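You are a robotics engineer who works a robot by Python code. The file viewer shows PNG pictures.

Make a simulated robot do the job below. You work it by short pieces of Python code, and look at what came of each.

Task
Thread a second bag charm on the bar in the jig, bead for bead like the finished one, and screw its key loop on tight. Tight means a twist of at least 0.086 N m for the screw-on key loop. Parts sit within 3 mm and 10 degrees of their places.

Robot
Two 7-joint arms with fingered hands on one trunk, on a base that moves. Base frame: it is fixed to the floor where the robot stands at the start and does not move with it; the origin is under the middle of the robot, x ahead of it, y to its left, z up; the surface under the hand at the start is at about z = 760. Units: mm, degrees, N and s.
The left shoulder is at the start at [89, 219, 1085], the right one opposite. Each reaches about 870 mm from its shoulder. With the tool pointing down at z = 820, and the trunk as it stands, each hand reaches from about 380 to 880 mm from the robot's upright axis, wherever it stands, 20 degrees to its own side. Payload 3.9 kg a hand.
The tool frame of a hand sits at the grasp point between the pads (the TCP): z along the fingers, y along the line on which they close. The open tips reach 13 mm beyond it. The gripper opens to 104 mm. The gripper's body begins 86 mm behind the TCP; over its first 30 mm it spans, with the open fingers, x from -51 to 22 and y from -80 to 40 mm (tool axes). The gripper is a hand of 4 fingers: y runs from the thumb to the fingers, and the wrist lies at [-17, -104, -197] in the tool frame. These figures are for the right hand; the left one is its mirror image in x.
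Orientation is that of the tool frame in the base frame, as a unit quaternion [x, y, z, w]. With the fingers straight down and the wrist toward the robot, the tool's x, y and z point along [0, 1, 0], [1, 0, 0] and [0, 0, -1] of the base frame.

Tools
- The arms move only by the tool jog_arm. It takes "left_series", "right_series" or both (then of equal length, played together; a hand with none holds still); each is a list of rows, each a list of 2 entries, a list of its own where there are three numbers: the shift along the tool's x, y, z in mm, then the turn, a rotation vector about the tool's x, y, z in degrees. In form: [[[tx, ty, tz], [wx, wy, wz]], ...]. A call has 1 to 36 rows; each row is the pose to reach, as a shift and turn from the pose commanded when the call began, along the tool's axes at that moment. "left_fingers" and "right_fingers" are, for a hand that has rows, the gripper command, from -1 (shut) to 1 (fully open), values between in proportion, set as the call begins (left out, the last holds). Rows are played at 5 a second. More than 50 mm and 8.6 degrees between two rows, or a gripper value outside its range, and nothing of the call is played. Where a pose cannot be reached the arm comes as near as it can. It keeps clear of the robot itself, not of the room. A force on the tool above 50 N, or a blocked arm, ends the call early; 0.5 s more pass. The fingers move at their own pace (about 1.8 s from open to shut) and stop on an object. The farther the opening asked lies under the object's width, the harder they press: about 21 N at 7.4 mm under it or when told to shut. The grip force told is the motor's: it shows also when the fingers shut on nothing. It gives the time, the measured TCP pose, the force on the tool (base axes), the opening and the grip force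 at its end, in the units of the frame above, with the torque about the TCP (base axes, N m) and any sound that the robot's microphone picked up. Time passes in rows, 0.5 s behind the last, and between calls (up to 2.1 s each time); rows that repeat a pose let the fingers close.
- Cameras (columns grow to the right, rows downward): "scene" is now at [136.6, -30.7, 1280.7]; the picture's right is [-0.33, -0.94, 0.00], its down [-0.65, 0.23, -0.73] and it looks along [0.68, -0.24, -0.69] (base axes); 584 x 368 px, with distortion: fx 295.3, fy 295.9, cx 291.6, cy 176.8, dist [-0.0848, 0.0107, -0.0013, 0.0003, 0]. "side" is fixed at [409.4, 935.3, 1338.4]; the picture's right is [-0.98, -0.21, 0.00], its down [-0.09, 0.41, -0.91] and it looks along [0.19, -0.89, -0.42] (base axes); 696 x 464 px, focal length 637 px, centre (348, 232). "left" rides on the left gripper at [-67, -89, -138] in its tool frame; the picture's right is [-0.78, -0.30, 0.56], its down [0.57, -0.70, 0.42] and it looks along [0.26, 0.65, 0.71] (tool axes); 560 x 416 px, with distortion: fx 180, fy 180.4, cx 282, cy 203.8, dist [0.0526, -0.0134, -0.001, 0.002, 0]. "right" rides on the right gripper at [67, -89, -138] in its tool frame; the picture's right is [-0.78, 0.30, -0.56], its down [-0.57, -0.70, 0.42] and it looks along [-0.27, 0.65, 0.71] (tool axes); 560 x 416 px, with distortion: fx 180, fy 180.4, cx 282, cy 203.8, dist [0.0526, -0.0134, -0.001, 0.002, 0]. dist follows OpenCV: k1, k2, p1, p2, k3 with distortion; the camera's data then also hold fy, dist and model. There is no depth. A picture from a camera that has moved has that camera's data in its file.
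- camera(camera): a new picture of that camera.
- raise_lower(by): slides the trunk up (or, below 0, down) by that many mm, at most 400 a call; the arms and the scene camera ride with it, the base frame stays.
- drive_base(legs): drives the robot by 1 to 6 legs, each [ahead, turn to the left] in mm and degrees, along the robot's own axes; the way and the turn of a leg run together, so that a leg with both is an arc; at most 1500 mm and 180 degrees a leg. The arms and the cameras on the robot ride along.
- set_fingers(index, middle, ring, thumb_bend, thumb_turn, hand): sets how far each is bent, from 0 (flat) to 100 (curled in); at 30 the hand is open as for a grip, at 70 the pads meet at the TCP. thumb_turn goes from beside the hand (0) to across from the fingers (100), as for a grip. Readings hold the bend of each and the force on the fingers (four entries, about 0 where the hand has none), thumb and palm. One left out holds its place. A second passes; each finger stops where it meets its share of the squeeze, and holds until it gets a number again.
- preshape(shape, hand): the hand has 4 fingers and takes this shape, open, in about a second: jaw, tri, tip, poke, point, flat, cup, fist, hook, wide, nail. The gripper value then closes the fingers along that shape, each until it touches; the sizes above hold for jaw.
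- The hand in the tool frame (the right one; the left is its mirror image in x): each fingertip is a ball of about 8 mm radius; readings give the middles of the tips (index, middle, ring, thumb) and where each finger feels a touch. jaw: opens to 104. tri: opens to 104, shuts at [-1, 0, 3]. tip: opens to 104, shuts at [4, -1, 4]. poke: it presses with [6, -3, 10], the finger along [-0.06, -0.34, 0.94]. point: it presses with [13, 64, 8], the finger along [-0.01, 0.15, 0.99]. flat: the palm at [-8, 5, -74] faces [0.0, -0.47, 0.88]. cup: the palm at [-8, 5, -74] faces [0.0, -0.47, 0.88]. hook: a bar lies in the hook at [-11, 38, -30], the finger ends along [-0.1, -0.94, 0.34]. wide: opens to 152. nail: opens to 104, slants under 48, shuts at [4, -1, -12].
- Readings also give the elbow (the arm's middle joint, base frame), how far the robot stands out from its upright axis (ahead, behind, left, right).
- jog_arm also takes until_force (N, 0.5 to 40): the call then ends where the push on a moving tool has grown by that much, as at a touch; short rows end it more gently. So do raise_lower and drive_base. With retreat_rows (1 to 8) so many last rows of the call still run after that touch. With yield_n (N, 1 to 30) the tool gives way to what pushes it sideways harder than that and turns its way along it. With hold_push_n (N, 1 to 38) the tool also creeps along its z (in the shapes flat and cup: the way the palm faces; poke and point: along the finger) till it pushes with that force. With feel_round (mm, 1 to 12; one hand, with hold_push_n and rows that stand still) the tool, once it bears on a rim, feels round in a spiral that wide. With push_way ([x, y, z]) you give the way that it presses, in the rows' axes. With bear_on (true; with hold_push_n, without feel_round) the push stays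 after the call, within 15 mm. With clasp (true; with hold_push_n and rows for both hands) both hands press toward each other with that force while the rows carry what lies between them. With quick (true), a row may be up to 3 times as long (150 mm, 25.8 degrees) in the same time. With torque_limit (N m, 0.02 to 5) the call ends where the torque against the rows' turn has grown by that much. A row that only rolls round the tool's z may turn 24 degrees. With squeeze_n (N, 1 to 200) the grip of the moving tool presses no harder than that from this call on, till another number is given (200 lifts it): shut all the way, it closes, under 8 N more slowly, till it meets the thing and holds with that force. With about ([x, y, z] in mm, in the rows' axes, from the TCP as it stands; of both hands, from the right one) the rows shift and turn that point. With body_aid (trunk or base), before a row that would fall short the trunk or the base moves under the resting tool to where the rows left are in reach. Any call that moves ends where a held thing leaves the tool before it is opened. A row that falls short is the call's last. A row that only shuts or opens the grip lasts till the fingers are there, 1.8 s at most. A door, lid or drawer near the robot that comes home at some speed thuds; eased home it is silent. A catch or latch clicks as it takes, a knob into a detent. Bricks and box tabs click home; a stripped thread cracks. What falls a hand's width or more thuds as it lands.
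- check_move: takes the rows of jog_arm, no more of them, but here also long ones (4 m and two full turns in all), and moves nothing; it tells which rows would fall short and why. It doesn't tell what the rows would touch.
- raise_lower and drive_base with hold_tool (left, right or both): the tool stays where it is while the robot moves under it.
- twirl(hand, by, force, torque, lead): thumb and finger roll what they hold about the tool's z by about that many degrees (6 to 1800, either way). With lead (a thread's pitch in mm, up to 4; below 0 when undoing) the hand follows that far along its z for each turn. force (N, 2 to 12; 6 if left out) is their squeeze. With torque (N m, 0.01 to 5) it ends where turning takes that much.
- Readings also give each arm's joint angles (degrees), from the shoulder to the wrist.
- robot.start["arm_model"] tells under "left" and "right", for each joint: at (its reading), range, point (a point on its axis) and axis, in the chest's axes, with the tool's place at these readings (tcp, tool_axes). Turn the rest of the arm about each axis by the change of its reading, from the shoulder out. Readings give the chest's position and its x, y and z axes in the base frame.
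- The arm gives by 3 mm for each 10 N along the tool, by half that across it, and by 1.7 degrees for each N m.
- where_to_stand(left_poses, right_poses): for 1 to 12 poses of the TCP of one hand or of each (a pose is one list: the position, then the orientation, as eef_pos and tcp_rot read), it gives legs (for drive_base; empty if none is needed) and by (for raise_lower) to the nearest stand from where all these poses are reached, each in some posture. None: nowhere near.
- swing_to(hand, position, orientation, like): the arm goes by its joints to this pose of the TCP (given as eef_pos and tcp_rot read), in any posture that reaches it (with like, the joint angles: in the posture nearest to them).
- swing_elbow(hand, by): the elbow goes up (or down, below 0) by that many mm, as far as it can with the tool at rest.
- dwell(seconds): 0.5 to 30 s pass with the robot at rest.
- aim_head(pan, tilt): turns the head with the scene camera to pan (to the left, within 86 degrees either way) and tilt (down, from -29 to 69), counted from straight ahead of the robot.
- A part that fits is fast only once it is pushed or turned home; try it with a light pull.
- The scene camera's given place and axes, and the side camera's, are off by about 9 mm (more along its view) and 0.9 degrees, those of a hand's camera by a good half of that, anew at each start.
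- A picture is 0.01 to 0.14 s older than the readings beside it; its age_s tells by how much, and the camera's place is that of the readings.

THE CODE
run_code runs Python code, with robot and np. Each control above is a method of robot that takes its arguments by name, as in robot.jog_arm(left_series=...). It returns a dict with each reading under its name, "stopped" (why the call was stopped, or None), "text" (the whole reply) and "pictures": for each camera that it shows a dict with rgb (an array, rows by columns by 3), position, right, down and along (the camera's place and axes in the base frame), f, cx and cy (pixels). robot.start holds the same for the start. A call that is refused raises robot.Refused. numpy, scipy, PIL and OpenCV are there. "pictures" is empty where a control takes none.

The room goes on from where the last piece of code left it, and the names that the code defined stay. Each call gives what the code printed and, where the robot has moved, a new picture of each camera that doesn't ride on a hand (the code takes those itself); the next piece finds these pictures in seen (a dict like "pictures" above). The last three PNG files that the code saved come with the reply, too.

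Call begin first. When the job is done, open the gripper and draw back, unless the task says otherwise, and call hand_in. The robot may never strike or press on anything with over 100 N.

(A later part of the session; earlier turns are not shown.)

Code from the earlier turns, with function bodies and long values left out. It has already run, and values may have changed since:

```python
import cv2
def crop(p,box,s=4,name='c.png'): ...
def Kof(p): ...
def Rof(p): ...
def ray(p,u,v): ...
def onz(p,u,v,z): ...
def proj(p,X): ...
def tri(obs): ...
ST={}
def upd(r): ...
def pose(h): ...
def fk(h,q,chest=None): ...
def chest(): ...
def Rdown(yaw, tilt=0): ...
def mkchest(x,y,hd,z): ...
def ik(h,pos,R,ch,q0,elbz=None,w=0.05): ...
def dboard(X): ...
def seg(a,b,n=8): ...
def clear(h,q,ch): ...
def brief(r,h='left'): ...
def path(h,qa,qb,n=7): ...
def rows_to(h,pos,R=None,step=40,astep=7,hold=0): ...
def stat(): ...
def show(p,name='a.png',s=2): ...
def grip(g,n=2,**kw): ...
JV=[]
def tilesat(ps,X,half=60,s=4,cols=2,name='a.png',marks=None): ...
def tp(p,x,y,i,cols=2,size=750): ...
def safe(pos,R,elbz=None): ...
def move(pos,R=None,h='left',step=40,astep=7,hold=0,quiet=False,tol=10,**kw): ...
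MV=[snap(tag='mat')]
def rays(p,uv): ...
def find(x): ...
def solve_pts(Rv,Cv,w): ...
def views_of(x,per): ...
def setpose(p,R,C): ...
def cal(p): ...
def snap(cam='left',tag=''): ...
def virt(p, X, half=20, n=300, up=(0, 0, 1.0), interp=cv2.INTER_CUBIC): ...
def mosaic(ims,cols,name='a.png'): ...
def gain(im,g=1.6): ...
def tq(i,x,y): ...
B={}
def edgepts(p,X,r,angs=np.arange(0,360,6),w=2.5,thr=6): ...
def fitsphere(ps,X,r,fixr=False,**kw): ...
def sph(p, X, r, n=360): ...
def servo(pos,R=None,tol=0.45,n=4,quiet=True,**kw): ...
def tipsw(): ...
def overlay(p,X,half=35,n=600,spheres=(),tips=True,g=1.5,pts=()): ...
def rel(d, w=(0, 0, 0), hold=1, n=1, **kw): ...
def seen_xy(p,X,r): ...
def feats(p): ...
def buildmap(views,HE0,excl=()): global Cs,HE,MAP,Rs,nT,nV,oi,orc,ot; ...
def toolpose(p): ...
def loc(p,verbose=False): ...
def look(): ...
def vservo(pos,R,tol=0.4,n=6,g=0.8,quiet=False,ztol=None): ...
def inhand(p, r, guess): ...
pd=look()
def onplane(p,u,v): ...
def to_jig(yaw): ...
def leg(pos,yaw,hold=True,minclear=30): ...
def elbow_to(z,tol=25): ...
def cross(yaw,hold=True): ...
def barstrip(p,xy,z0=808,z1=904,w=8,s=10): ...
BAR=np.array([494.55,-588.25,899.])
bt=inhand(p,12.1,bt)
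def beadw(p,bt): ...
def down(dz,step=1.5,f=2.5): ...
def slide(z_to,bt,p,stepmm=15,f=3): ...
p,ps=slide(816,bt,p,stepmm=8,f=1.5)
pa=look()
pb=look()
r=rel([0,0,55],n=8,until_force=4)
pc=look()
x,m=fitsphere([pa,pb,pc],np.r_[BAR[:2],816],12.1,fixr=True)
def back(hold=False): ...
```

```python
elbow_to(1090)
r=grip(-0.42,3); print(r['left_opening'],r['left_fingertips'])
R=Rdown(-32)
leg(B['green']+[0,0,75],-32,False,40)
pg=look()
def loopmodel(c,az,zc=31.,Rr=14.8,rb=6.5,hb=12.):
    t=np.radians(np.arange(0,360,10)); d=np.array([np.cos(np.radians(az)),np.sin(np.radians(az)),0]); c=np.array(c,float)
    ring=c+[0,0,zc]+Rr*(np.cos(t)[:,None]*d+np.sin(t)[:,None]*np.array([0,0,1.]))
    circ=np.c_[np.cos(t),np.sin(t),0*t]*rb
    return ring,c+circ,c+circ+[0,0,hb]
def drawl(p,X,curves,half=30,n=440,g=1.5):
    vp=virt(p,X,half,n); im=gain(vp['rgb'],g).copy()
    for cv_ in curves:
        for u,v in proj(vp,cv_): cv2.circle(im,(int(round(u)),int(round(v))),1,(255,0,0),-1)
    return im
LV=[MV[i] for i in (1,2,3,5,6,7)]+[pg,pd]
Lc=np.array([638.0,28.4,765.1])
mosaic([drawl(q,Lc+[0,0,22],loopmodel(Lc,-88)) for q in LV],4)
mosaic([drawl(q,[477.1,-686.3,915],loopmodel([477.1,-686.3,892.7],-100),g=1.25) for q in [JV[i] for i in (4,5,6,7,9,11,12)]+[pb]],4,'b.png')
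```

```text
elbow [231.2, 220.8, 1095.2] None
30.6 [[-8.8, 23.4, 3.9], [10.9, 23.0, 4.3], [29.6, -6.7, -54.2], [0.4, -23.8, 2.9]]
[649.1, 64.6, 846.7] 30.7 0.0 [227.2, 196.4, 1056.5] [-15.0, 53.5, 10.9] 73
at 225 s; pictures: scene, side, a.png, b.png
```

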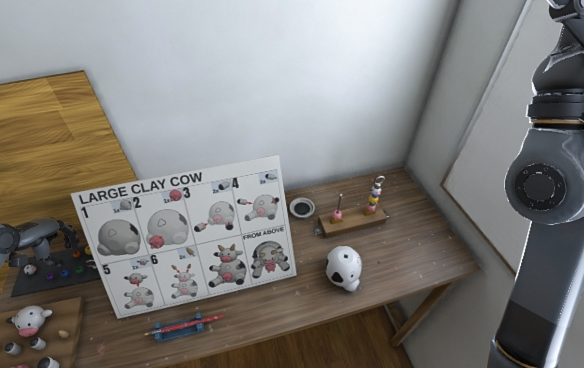

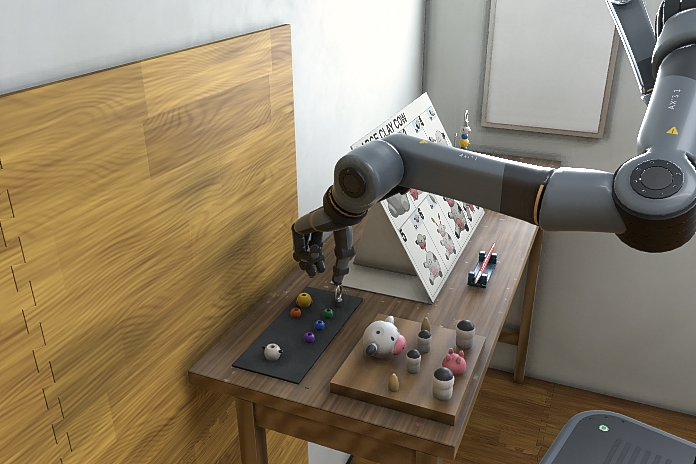

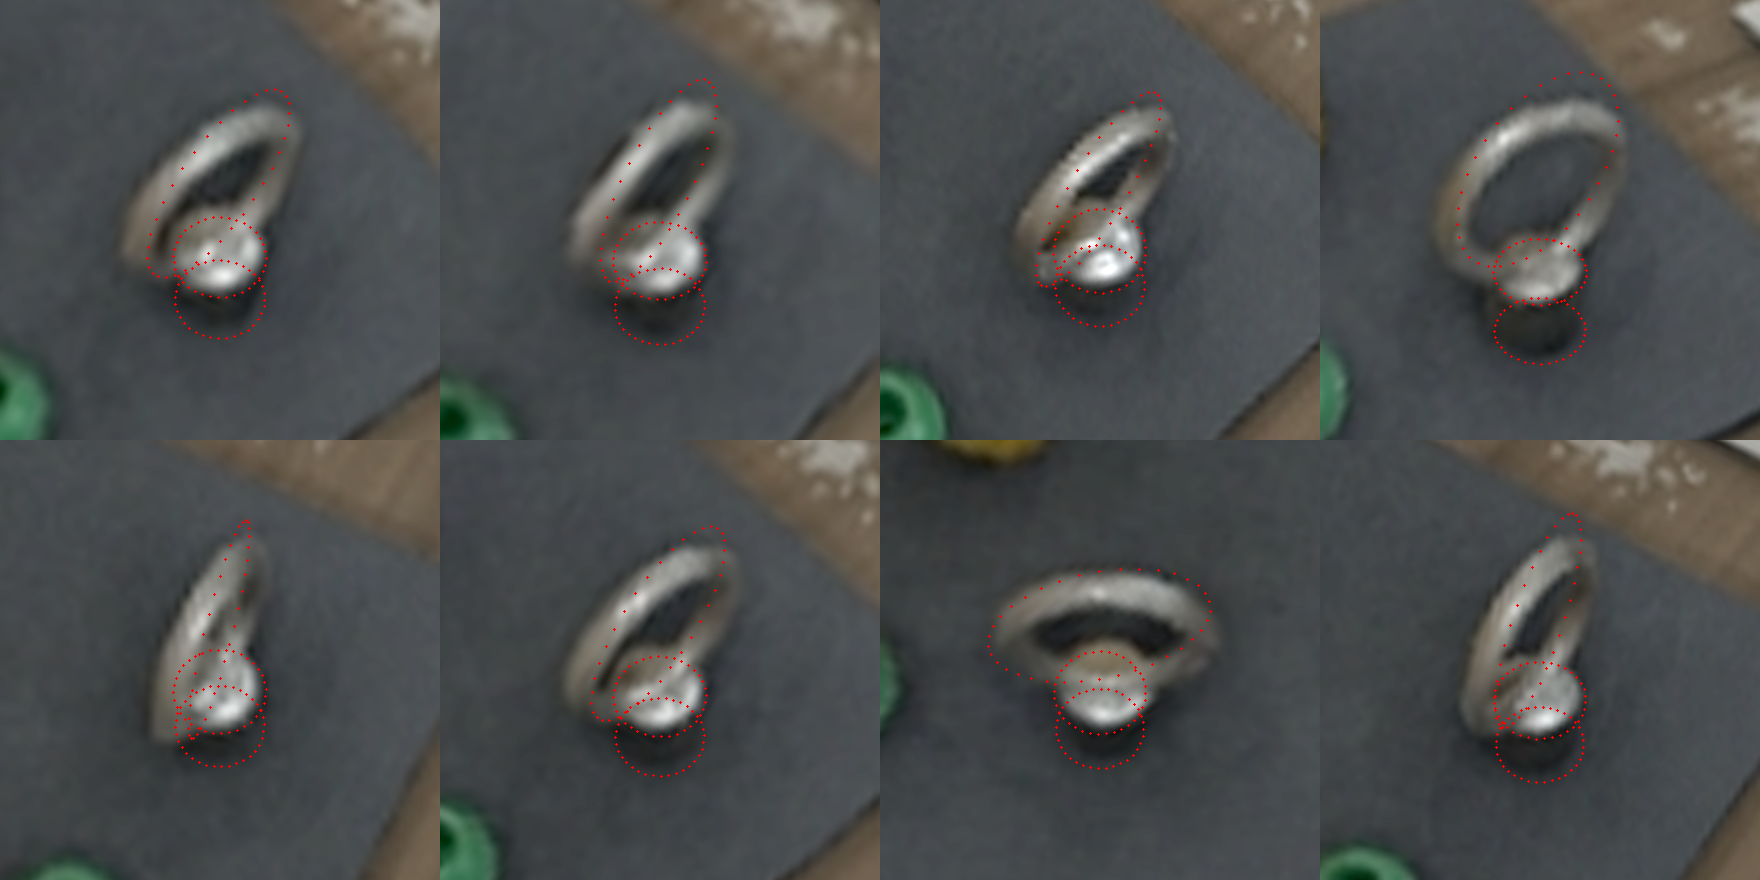

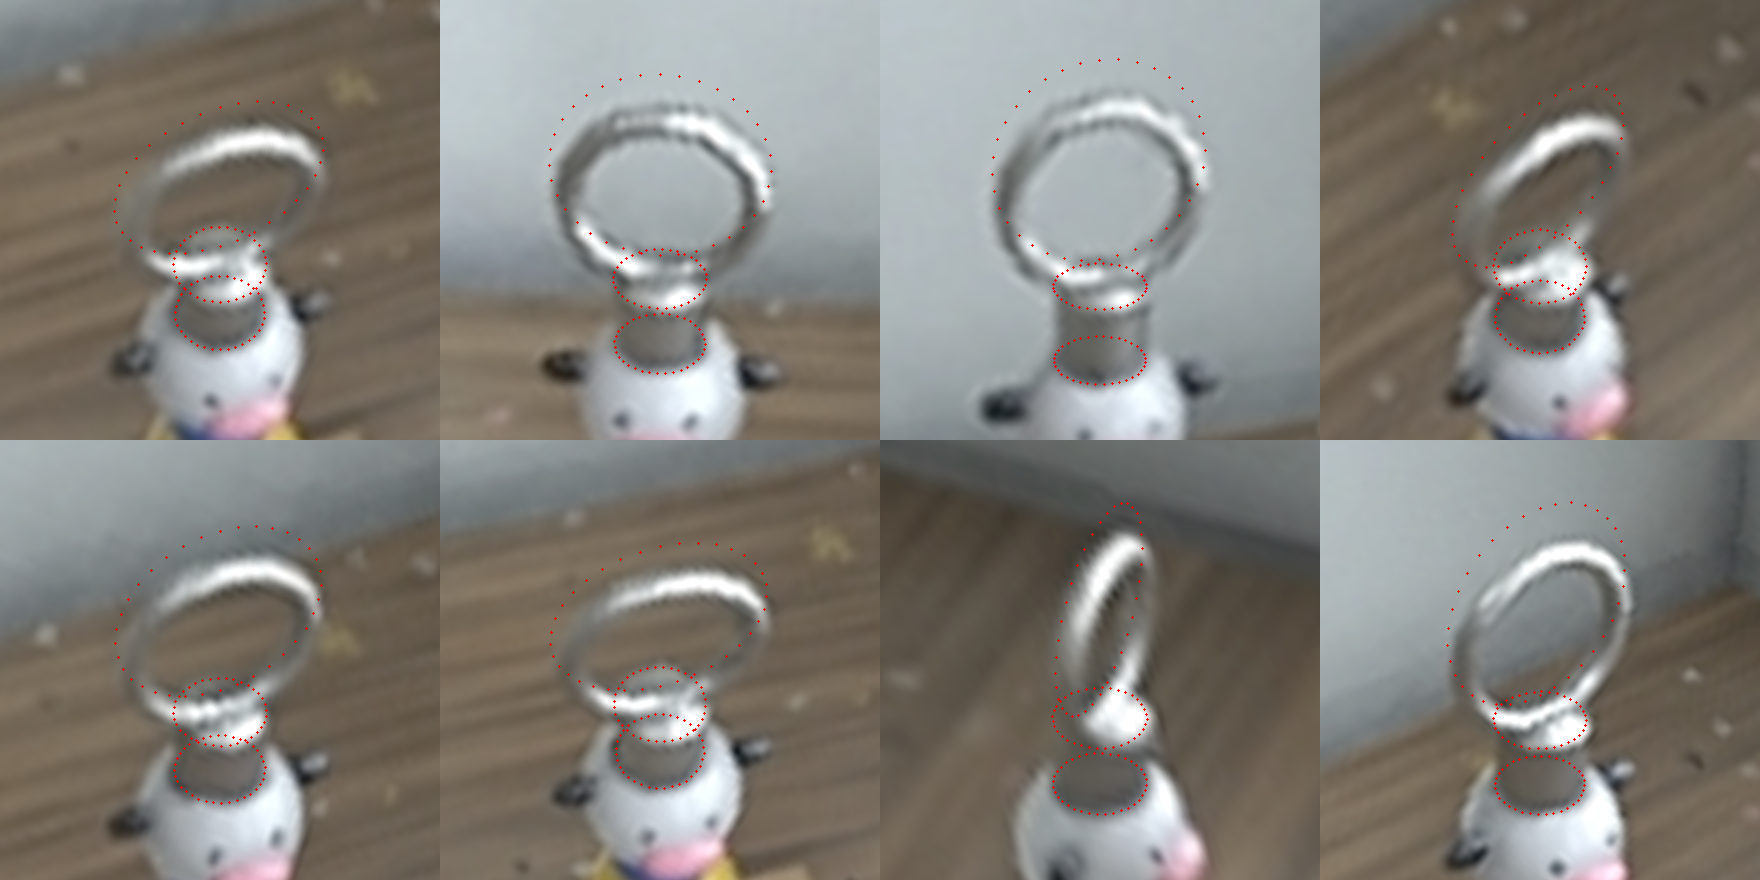

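```python
def approach(k,R,off,rad):
    tgt=B[k]-R.apply(off)
    p=vservo(tgt+[0,0,45],R,tol=1.2); stat()
    X=seen_xy(p,B[k],rad); print('seen',X,B[k])
    p1=vservo(tgt+[0,0,20],R,tol=1.0)
    p=vservo(tgt+[0,0,4],R,tol=0.8); X=seen_xy(p,B[k],rad); print('seen',X,B[k])
    if np.linalg.norm(X-B[k])<2: B[k]=X; tgt=B[k]-R.apply(off)
    p=vservo(tgt,R); stat(); print('in tool',p['Rt'].inv().apply(B[k]-p['tcp']),ST['left_fingertips'])
    return p1,p
B['green'][2]=771.8; B['blue'][2]=771.8
p1,p=approach('green',R,[1.3,-1.3,5.0],8.2)
r=upd(robot.dwell(seconds=0.6)); print(r['left_mean force'],r['left_finger forces'])
mosaic([overlay(q,B['green'],40,spheres=[(B['green'],8.2)]) for q in (p1,p)],2)
```

```text
vservo 1 nin 50 err [ 0.87 -0.39 -0.71] [-0.02  0.09 -0.19] F [-0.4, 0.0, -0.1] ff [0.0, 0.0, 0.0, 0.1, 0.0, 0.0]
q [-15.2, 51.6, 9.2, 100.8, 59.0, -52.7, -10.6] elb [219.2, 190.1, 1046.6] chest z 1222.3 {'upper': 359, 'fore': 123, 'wrist': 75, 'cam': 69, 'hand': 98}
seen [647.42  65.88 771.8 ] [647.8   65.99 771.8 ]
vservo 1 nin 38 err [-0.67  0.06 -0.16] [-0.07  0.14 -0.23] F [-0.1, 0.9, 0.4] ff [0.0, 0.0, 0.0, 0.1, 0.0, 0.0]
vservo 2 nin 24 err [ 0.21 -0.06  0.28] [-0.06  0.1  -0.28] F [0.0, 0.3, 0.8] ff [0.0, 0.1, 0.0, 0.0, 0.0, 0.2]
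seen [648.03  65.56 771.8 ] [647.8   65.99 771.8 ]
vservo 5 nin 21 err [ 0.44  0.   -0.31] [ 0.01  0.09 -0.23] F [0.1, -0.4, 4.9] ff [0.6, 0.0, 0.0, 0.0, 4.9, 0.0]
q [-12.8, 48.8, 5.0, 94.6, 57.7, -48.2, -13.9] elb [225.8, 175.8, 1034.4] chest z 1222.3 {'upper': 344, 'fore': 114, 'wrist': 80, 'cam': 55, 'hand': 108}
in tool [ 1.54 -0.93  5.31] [[-8.8, 22.1, 3.7], [10.9, 23.0, 4.3], [29.6, -6.7, -54.2], [-0.5, -23.4, 2.8]]
[0.81, -0.49, 5.69] [0.7, 0.0, 0.0, 0.1, 4.6, 0.1]
at 233 s; pictures: scene, side, a.png
```

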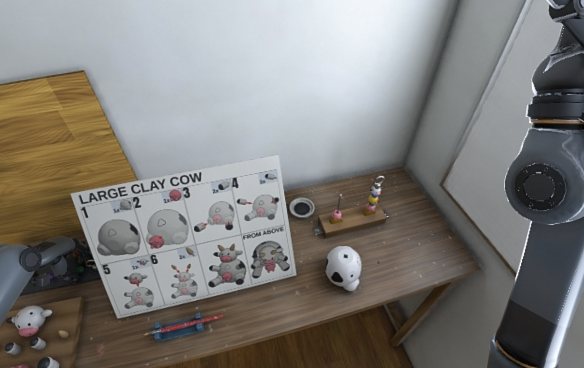

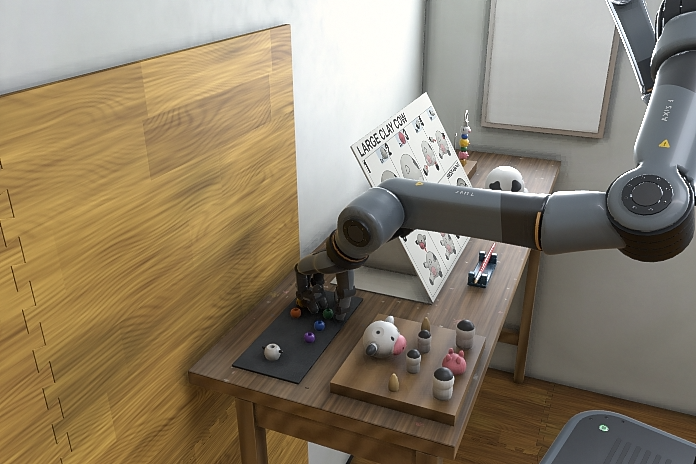

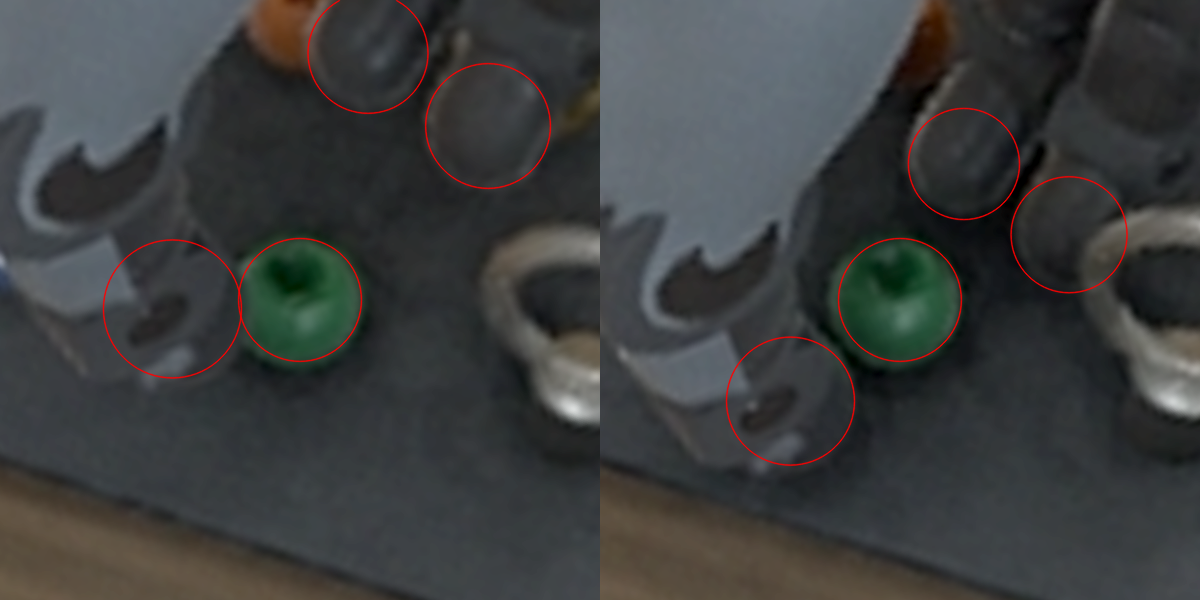

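```python
for i in range(4):
    r=rel([0,0,0.9],hold=3); p=look(); print(p['tcp'],r['left_mean force'],r['left_finger forces'])
    if max(r['left_finger forces'])<0.3: break
X=seen_xy(p,B['green'],8.6); print(X,p['Rt'].inv().apply(X-p['tcp']))
def close(sq,X,rad,n=8):
    r=grip(-1,n,squeeze_n=sq); brief(r); print(r['left_fingertips'],r['left_finger forces'],r['left_touch'],r['left_mean force'])
    p2=look(); return p2
p2=close(5,X,8.6)
mosaic([overlay(q,B['green'],25,spheres=[(X,8.6)],tips=False) for q in (p,p2)],2)
```

```text
[648.32  63.42 777.44] [1.16, -0.33, 3.01] [0.1, 0.0, 0.0, 0.0, 3.7, 0.0]
[647.38  63.71 777.69] [0.57, -0.25, 2.71] [0.0, 0.0, 0.0, 0.0, 2.7, 0.0]
[647.27  63.93 777.27] [-0.06, -0.32, 0.18] [0.0, 0.0, 0.0, 0.0, 0.0, 0.1]
[647.75  66.32 771.8 ] [ 2.28 -0.86  5.47]
t 239.1 stop None | pos [647.7, 64.1, 778.3] F [1.1, 0.4, 0.5] T [0.01, 0.01, -0.01] open 9.3 grip 4.9
[[-8.0, 8.4, 3.7], [11.3, 9.1, 3.8], [29.8, -5.7, -62.2], [0.3, -14.6, 2.5]] [1.3, 2.3, 0.1, 0.0, 3.5, 0.1] [[-4.2, 3.4, 5.1], [7.6, 5.8, 4.6], None, [1.3, -9.1, 3.9]] [0.1, 0.13, 0.5]
at 239 s; pictures: scene, side, a.png
```

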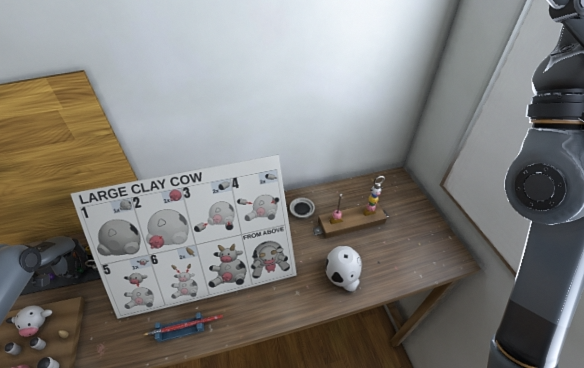

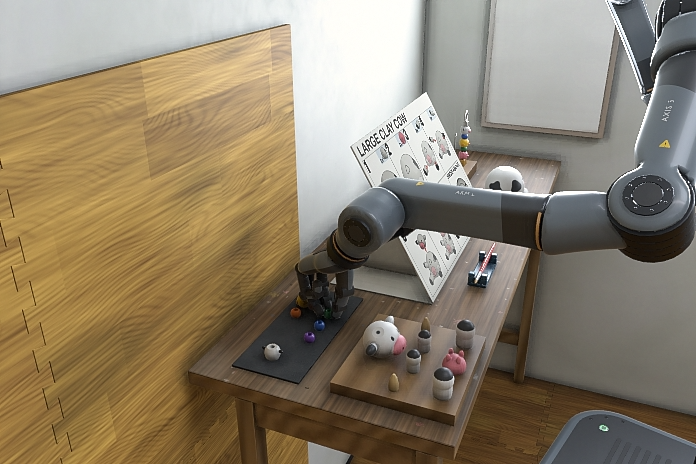

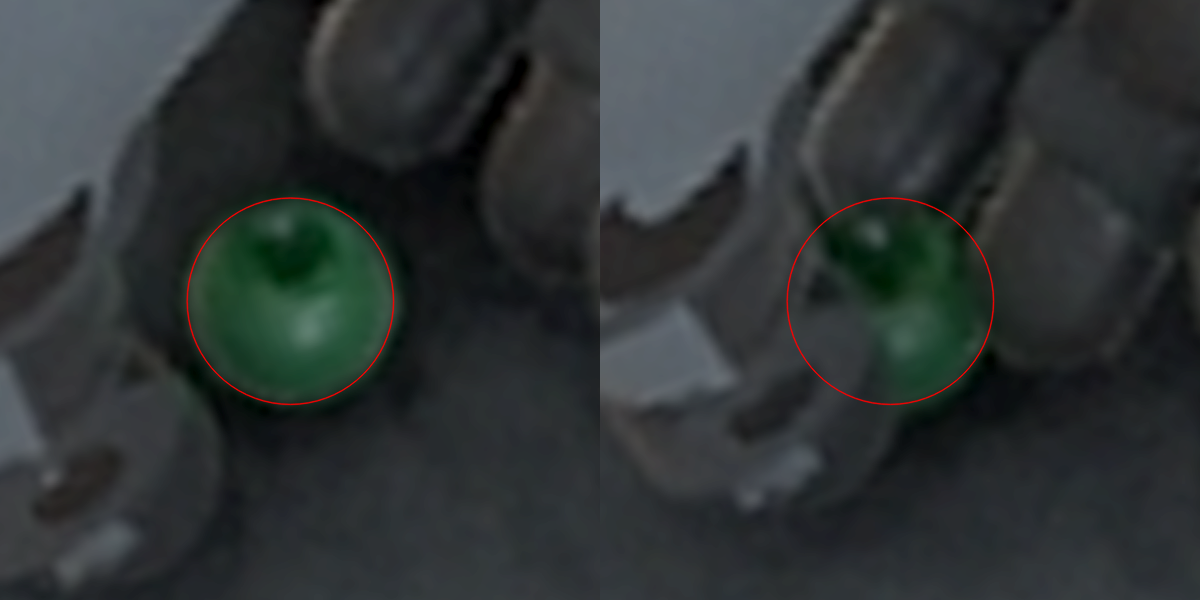

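```python
def from_px(p,X,half,n,u,v,z):
    vp=virt(p,X,half,n); return onz(vp,u,v,z)
Xg=from_px(p2,B['green'],25,600,279,307,771.8); bt=p2['Rt'].inv().apply(Xg-p2['tcp']); print(bt)
r=rel([0,0,16],n=4); brief(r); p3=look()
r=rel([0,0,50],n=5); brief(r); p4=look(); print(r['left_fingertips'],r['left_finger forces'],r['left_touch'])
def held(q,bt,rad,half=20,n=600,g=1.5,pts=()): return overlay(q,beadw(q,bt),half,n,spheres=[(beadw(q,bt),rad)],tips=False,g=g,pts=[beadw(q,bt+[0,0,-rad*0.81])]+list(pts))
mosaic([held(q,bt,8.6,g=1.8) for q in (p2,p3,p4)],3)
```

```text
[ 2.61 -2.11  5.93]
t 240.3 stop None | pos [648.0, 65.6, 792.6] F [0.1, -0.1, 0.1] T [0.02, 0.01, -0.01] open 9.3 grip 5.3
t 241.9 stop None | pos [648.1, 64.8, 845.1] F [0.2, -0.1, -0.3] T [0.02, 0.0, -0.01] open 9.5 grip 5.4
[[-8.0, 8.4, 3.7], [11.1, 8.3, 2.7], [29.7, -4.6, -63.3], [0.3, -14.6, 2.5]] [1.3, 2.5, 0.0, 0.0, 3.5, 0.0] [[-3.4, 3.5, 5.8], [6.1, 5.0, 4.0], None, [1.5, -8.7, 3.9]]
at 242 s; pictures: scene, side, a.png
```

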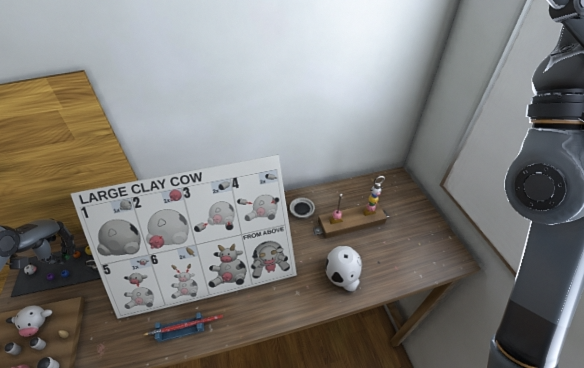

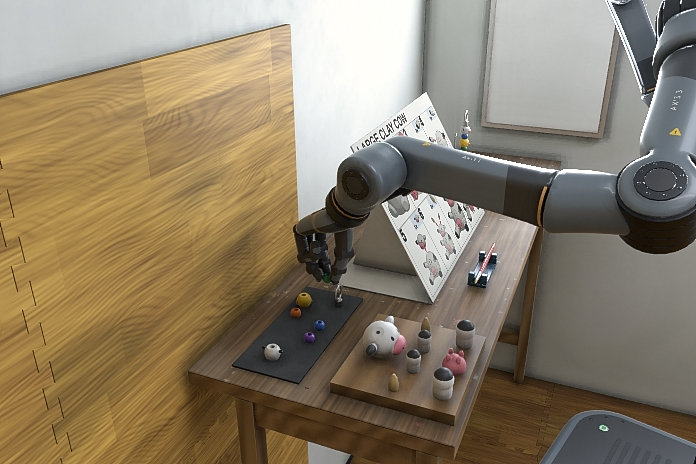

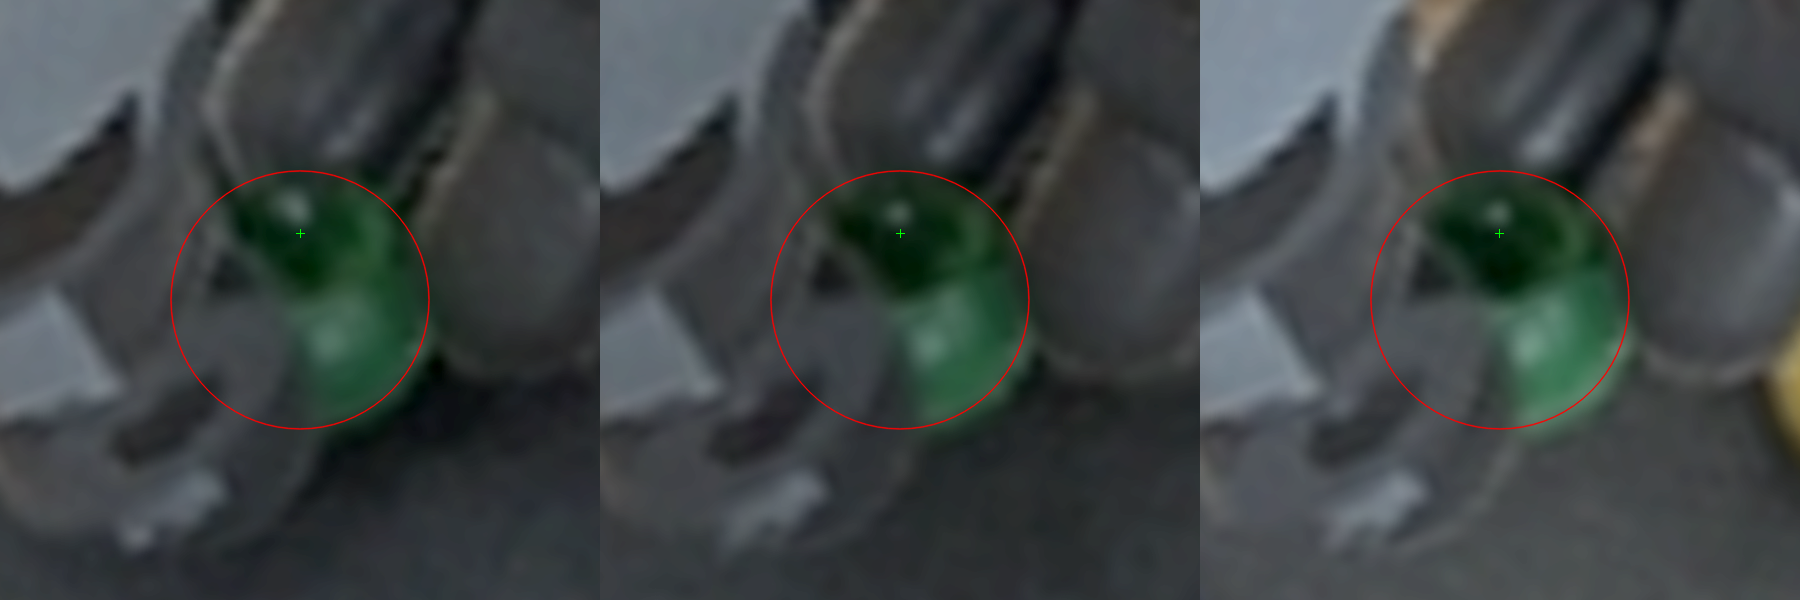

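```python
def rise(hold=True):
    leg((660,140,930),-32,hold)
    if ST['left_elbow'][2]>1075: elbow_to(1040)
    leg((650,150,1095),-28,hold)
    if ST['left_elbow'][2]>1120: elbow_to(1070)
rise(); p5=look()
cross(-35); stat(); p=look(); print(ST['left_fingertips'],ST['left_finger forces'],ST['left_touch'])
mosaic([held(q,bt,8.6,g=1.4) for q in (p4,p5,p)],3)
```

```text
[658.5, 139.7, 928.4] 9.5 5.0 [226.2, 219.4, 1094.0] [-18.6, 60.3, 25.7] 147
 elbow [385.6, -66.2, 1034.7] None
[652.5, 150.1, 1095.8] 9.5 5.1 [454.2, -89.1, 1168.4] [71.8, 22.8, 78.9] 152
 elbow [455.0, -88.9, 1173.0] None
[641.4, -48.7, 1100.1] 9.5 4.9 [376.2, -225.7, 1125.8] [69.9, -9.7, 64.0] 103
clock: 251.1
left_eef_pos: [623.5, -120.0, 1101.3]
left_tcp_rot: [0.856, 0.517, 0.002, 0.003]
left_force: [0.4, 0.0, 0.2]
left_wrist_torque: [0.01, -0.04, 0.0]
left_opening: 9.5
left_gripper_force: 5.1
left_shape: tri
left_bend: [70.0, 70.0, 100.0, 64.0, 100.0]
left_finger forces: [1.2, 2.4, 0.0, 0.0, 3.2, 0.0]
left_fingertips: [[-8.0, 8.4, 3.7], [11.1, 8.3, 2.7], [29.7, -4.6, -63.3], [0.3, -14.6, 2.5]]
left_touch: [[-3.7, 2.8, 4.8], [7.2, 5.1, 3.8], -, [1.2, -9.4, 4.4]]
left_joint angles: [56.2, -14.9, 43.5, 116.0, -25.7, -115.0, -39.2]
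left_elbow: [338.8, -221.2, 1072.5]
left hand out of reach, approached as far as the arm can: row 3 (row 3: the arm would meet the robot's body; short by 20.0 mm and 0.0 degrees)
right_eef_pos: [278.9, -604.7, 1435.1]
right_tcp_rot: [0.308, 0.204, 0.929, 0.032]
right_force: [-0.3, 0.1, -0.1]
right_wrist_torque: [0.0, 0.01, -0.02]
right_opening: 104.0
right_gripper_force: 0.0
right_shape: jaw
right_bend: [30.0, 30.0, 30.0, 30.0, 98.0]
right_finger forces: [0.1, 0.0, 0.1, 0.1, 0.1, 0.0]
right_fingertips: [[11.4, 59.9, 3.1], [-11.1, 61.1, 3.7], [-35.2, 59.7, -0.1], [-0.2, -59.5, 0.4]]
right_joint angles: [7.5, 12.5, 22.3, 138.9, -131.3, 4.7, -105.6]
right_elbow: [1.0, -528.8, 946.7]
left joints allow a turn about the tool's z of: [0.0, 0.0]
trunk travel left (down, up): [-674.0, 266.0]
robot x, y, heading: [-2.5, -206.8, -25.1]
stands out: [579.0, 235.0, 410.0, 375.0]
chest position: [1.0, -204.1, 1220.7]
chest axes: [[0.9061, -0.4231, -0.0001], [0.4231, 0.9061, -0.0003], [0.0002, 0.0002, 1.0]]
head pan, tilt: [-0.1, 45.0]
Traceback (most recent call last):
  File "code51", line 8, in <module>
    cross(-35); stat(); p=look(); print(ST['left_fingertips'],ST['left_finger forces'],ST['left_touch'])
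    ~~~~~^^^^^
  File "code40", line 13, in cross
    leg((590,-250,1100),-28,hold); leg((520,-480,1095),-30,hold); leg((494,-588,1070),yaw,hold)
    ~~~^^^^^^^^^^^^^^^^^^^^^^^^^^
  File "code40", line 3, in leg
    r=move(pos,Rdown(yaw) if yaw is not None else None,step=30,astep=5,quiet=True)
  File "code20", line 7, in move
    print(r['text']); raise RuntimeError('short %.1f'%err)
                      ^^^^^^^^^^^^^^^^^^^^^^^^^^^^^^^^^^^^
RuntimeError: short 134.3
at 251 s; pictures: scene, side
```

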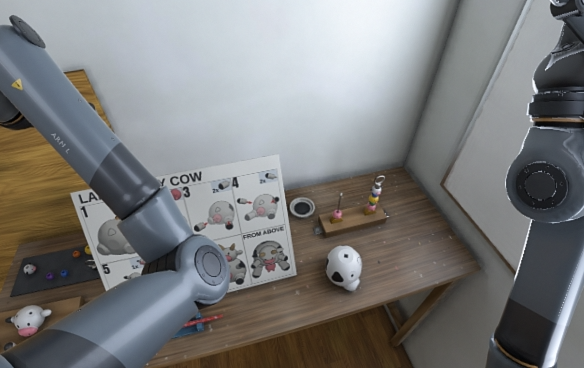

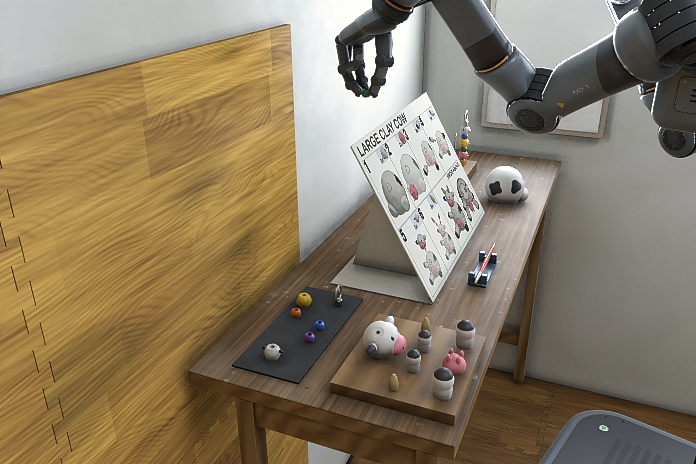

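```python
leg((640,-50,1100),-28); leg((650,150,1095),-28); leg((660,150,940),-32)
def outer():
    q=np.array(ST['left_joint angles']); _,_,pts,_=fk('left',q,chest()); s,e,w=pts[1],pts[3],pts[5]
    return np.cross(w-s,e-s)[2]/np.linalg.norm((w-s)[:2])
print(outer())
for by in (-40,-30,70,60):
    if outer()>100: break
    r=upd(robot.swing_elbow(hand='left',by=by)); print(by,r['stopped'],r['left_elbow'],outer(),r['left_gripper_force']); stat()
```

```text
[639.5, -48.0, 1097.5] 9.5 5.5 [377.1, -208.8, 1102.3] [64.1, -7.4, 58.3] 101
[648.5, 148.3, 1096.6] 9.0 4.5 [457.8, -101.4, 1206.7] [79.9, 22.1, 86.2] 169
[661.3, 150.3, 939.8] 9.0 4.7 [452.3, -96.9, 1160.9] [73.1, 20.3, 102.9] 117
-195.16009189049294
-40 None [438.7, -93.3, 1128.3] -187.8200351529053 3.2
q [66.2, 17.8, 95.6, 84.1, -28.4, -100.5, -87.3] elb [438.7, -93.3, 1128.3] chest z 1220.9 {'upper': 139, 'fore': 106, 'wrist': 165, 'cam': 176, 'hand': 157}
-30 None [426.7, -84.4, 1095.8] -175.24678344160978 3.4
q [59.4, 16.2, 88.5, 85.7, -19.8, -103.4, -81.5] elb [426.7, -84.4, 1095.8] chest z 1220.8 {'upper': 136, 'fore': 100, 'wrist': 164, 'cam': 175, 'hand': 157}
70 None [450.4, -99.0, 1162.1] -195.12784629711157 3.7
q [73.0, 20.2, 103.0, 82.4, -37.1, -96.5, -92.7] elb [450.4, -99.0, 1162.1] chest z 1220.9 {'upper': 149, 'fore': 118, 'wrist': 165, 'cam': 176, 'hand': 157}
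60 None [461.9, -91.8, 1219.2] -194.6021660886994 3.2
q [84.2, 26.1, 115.1, 80.0, -51.9, -88.5, -100.4] elb [461.9, -91.8, 1219.2] chest z 1219.6 {'upper': 183, 'fore': 146, 'wrist': 162, 'cam': 173, 'hand': 155}
at 259 s; pictures: scene, side
```

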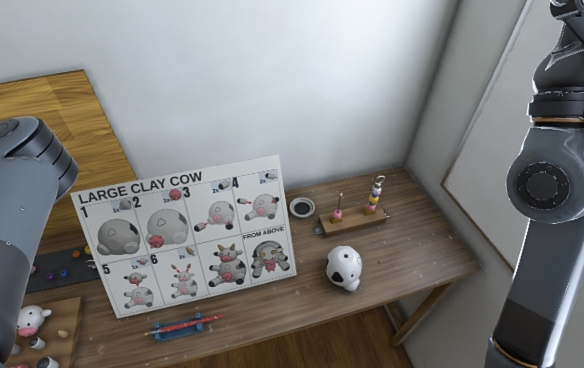

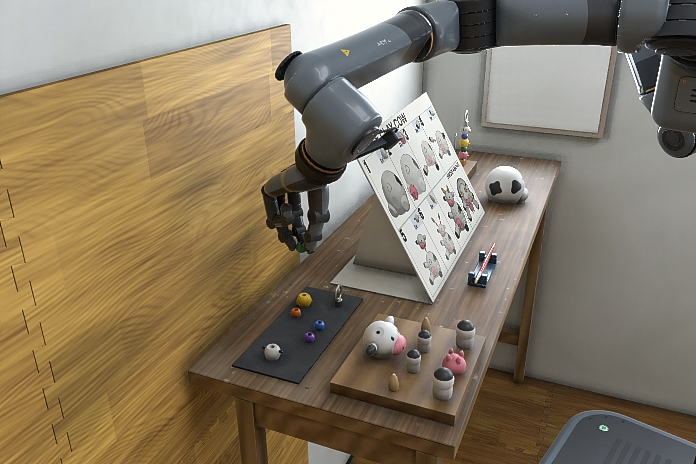

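```python
pa=look(); print(ST['left_fingertips'],ST['left_finger forces'],ST['left_touch'])
r=upd(robot.swing_elbow(hand='left',by=-270)); print(r['stopped'],r['left_elbow'],outer(),r['left_gripper_force']); stat()
pb=look(); print(ST['left_fingertips'],ST['left_finger forces'],ST['left_touch'])
mosaic([held(q,bt,8.6,g=1.6) for q in (p4,pa,pb)],3)
```

```text
[[-8.0, 8.4, 3.7], [10.4, 8.8, 3.8], [30.9, -5.4, -60.6], [-0.2, -13.9, 3.2]] [1.2, 2.7, 0.1, 0.0, 3.4, 0.0] [[-4.4, 3.0, 5.0], [6.9, 4.5, 5.0], None, [1.0, -7.4, 4.3]]
None [339.5, 10.5, 992.3] -52.20247751578628 4.8
q [25.5, 20.7, 57.3, 93.9, 23.0, -104.3, -50.1] elb [339.5, 10.5, 992.3] chest z 1220.3 {'upper': 174, 'fore': 145, 'wrist': 165, 'cam': 176, 'hand': 157}
[[-7.6, 7.1, 4.5], [11.2, 7.7, 2.9], [30.3, -5.3, -62.3], [-0.2, -13.9, 3.2]] [1.7, 3.0, 0.0, 0.0, 4.2, 0.0] [[-3.4, 3.2, 5.2], [8.2, 4.6, 4.1], None, [1.3, -8.9, 3.8]]
at 261 s; pictures: scene, side, a.png
```

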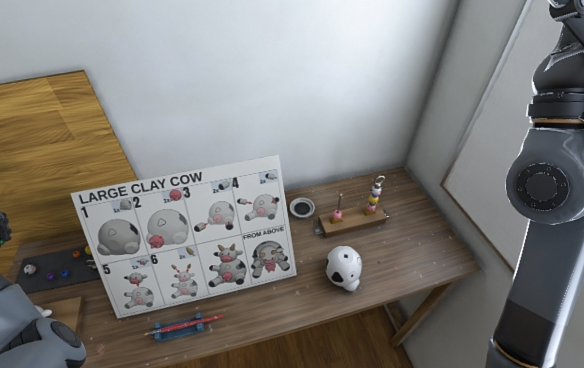

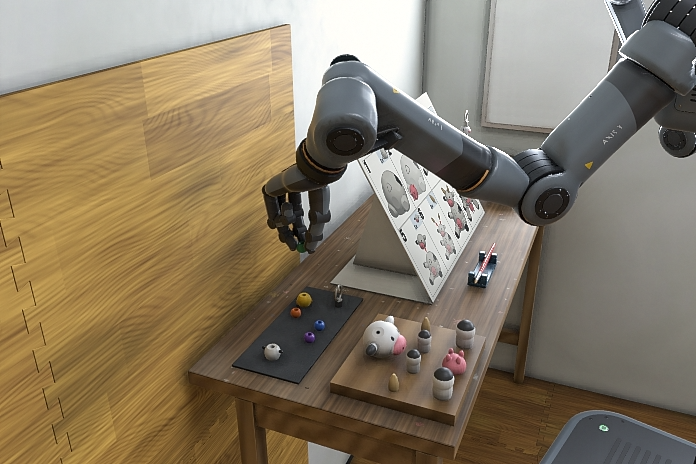

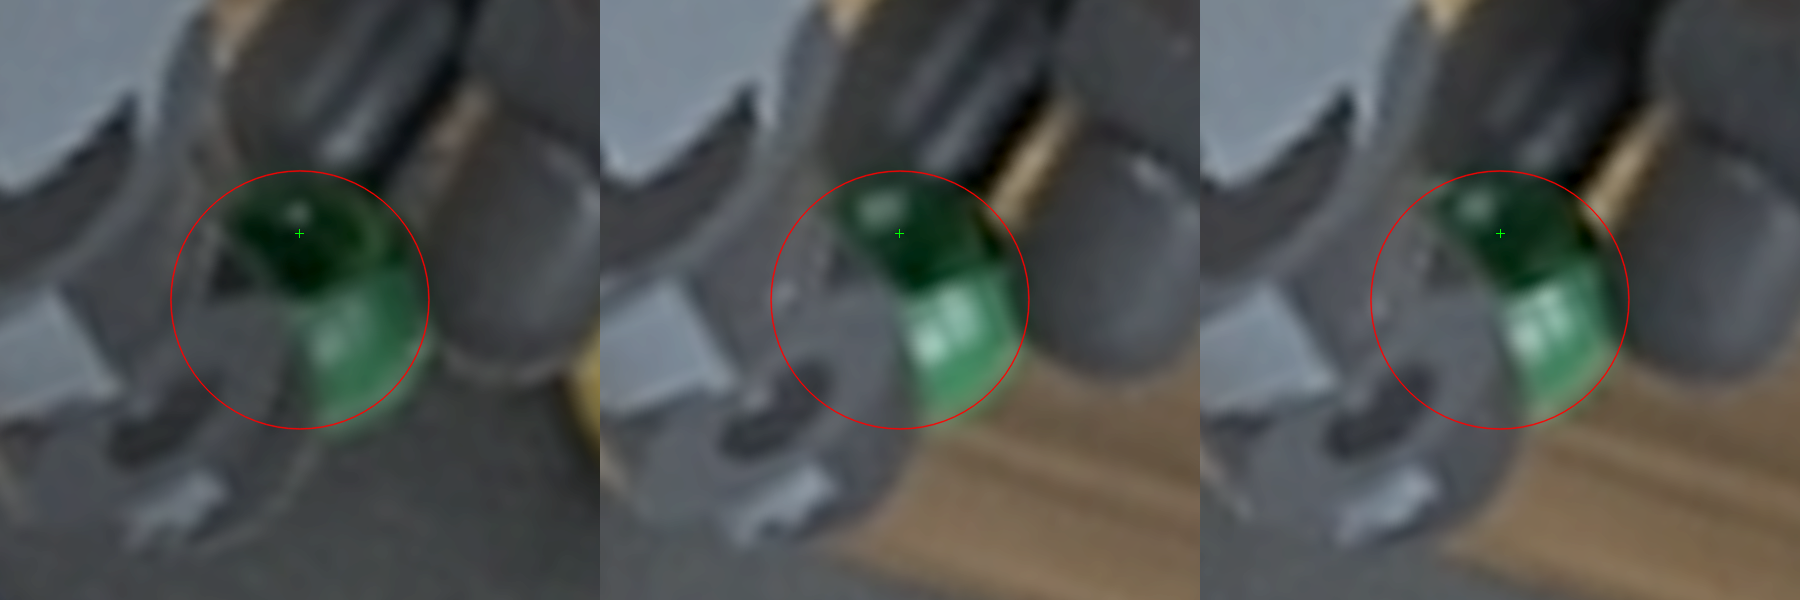

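```python
for by in (-20,25,40):
    r=upd(robot.swing_elbow(hand='left',by=by)); print(by,r['stopped'],r['left_elbow'],outer(),r['left_gripper_force'],r['left_joint angles'])
    if outer()>100 or outer()<-90: break
```

```text
-20 None [323.9, 33.7, 989.2] -25.945643385701057 5.5 [20.5, 23.4, 53.1, 94.9, 29.3, -102.3, -45.5]
25 None [368.7, -23.4, 1013.7] -93.30460240958698 5.2 [34.2, 17.5, 65.0, 92.1, 12.3, -106.4, -58.4]
at 263 s; pictures: scene, side
```

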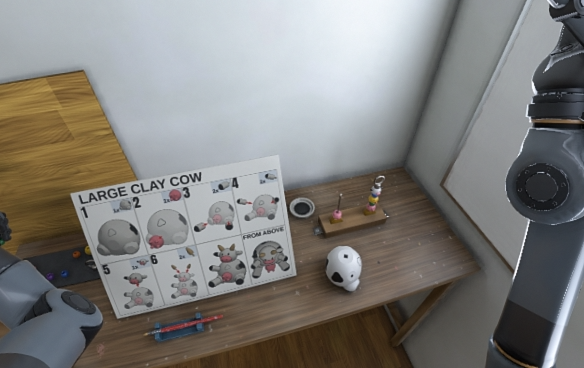

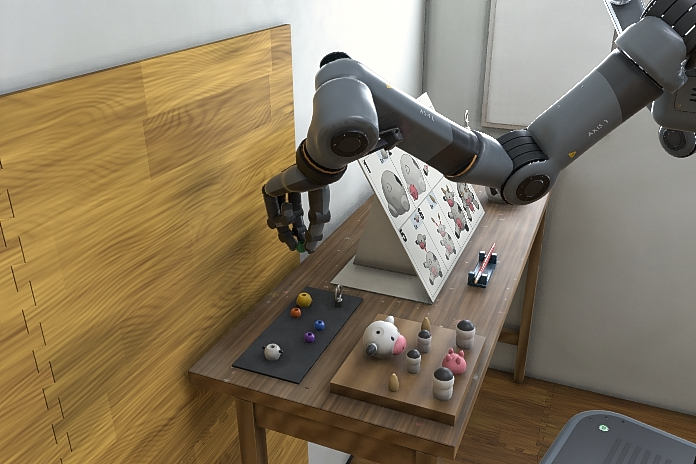

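```python
r=upd(robot.swing_elbow(hand='left',by=-40)); print(r['left_elbow'],outer())
leg((650,170,900),-10); print(outer())
leg((660,150,900),-32); print(outer(),ST['left_joint angles'])
```

```text
[316.5, 41.7, 987.9] -13.118081895990802
[648.6, 170.7, 898.5] 4.7 3.8 [284.1, 17.0, 958.1] [14.4, 15.9, 52.6] 145
-21.839368011099378
[660.3, 149.0, 899.5] 4.7 3.5 [302.6, 39.9, 976.9] [15.3, 22.6, 50.5] 152
-7.099957885080748 [15.3, 22.6, 50.5, 93.0, 32.9, -95.9, -45.5]
at 267 s; pictures: scene, side
```

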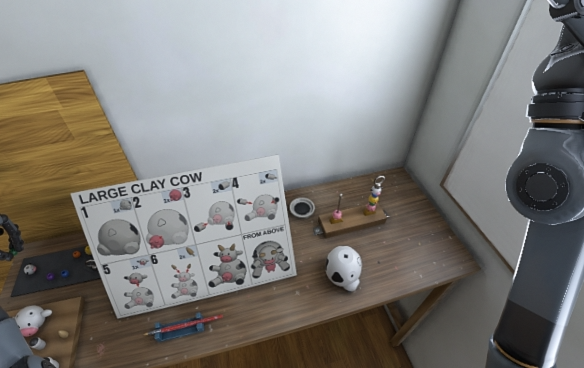

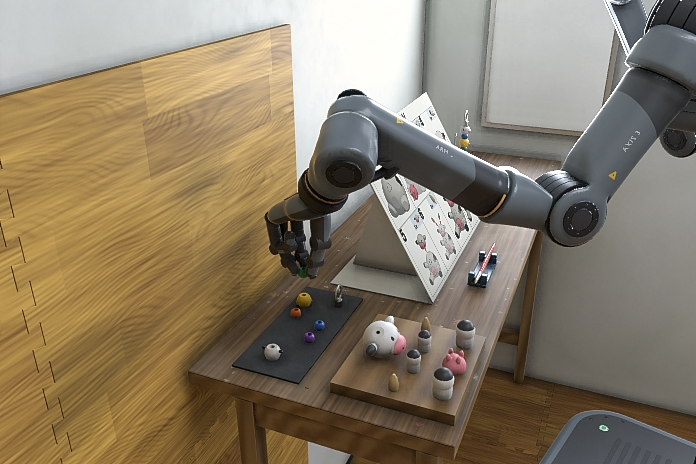

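```python
pa=look(); print(ST['left_fingertips'],ST['left_finger forces'],ST['left_touch'])
r=upd(robot.swing_elbow(hand='left',by=30)); print(r['left_elbow'],outer(),r['left_opening'],r['left_gripper_force'])
pb=look(); print(ST['left_fingertips'],ST['left_finger forces'],ST['left_touch'])
mosaic([held(q,bt,8.6,g=1.6) for q in (p4,pa,pb)],3)
```

```text
[[-7.2, 8.3, 4.4], [10.9, 8.5, 3.7], [30.2, -5.8, -60.7], [-0.2, -13.9, 3.2]] [0.9, 2.8, 0.1, 0.0, 3.2, 0.1] [[-2.6, 3.0, 4.9], [8.3, 4.9, 5.6], None, [1.0, -8.2, 3.9]]
[360.0, -40.1, 1008.1] -102.02065770114277 6.7 5.1
[[-6.9, 6.8, 3.6], [11.3, 8.5, 4.5], [30.0, -5.9, -62.1], [0.1, -14.1, 1.5]] [1.5, 3.2, 0.0, 0.0, 4.1, 0.0] [[-2.9, 3.0, 4.9], [8.4, 5.1, 4.5], None, [0.8, -8.2, 4.3]]
at 268 s; pictures: scene, side, a.png
```

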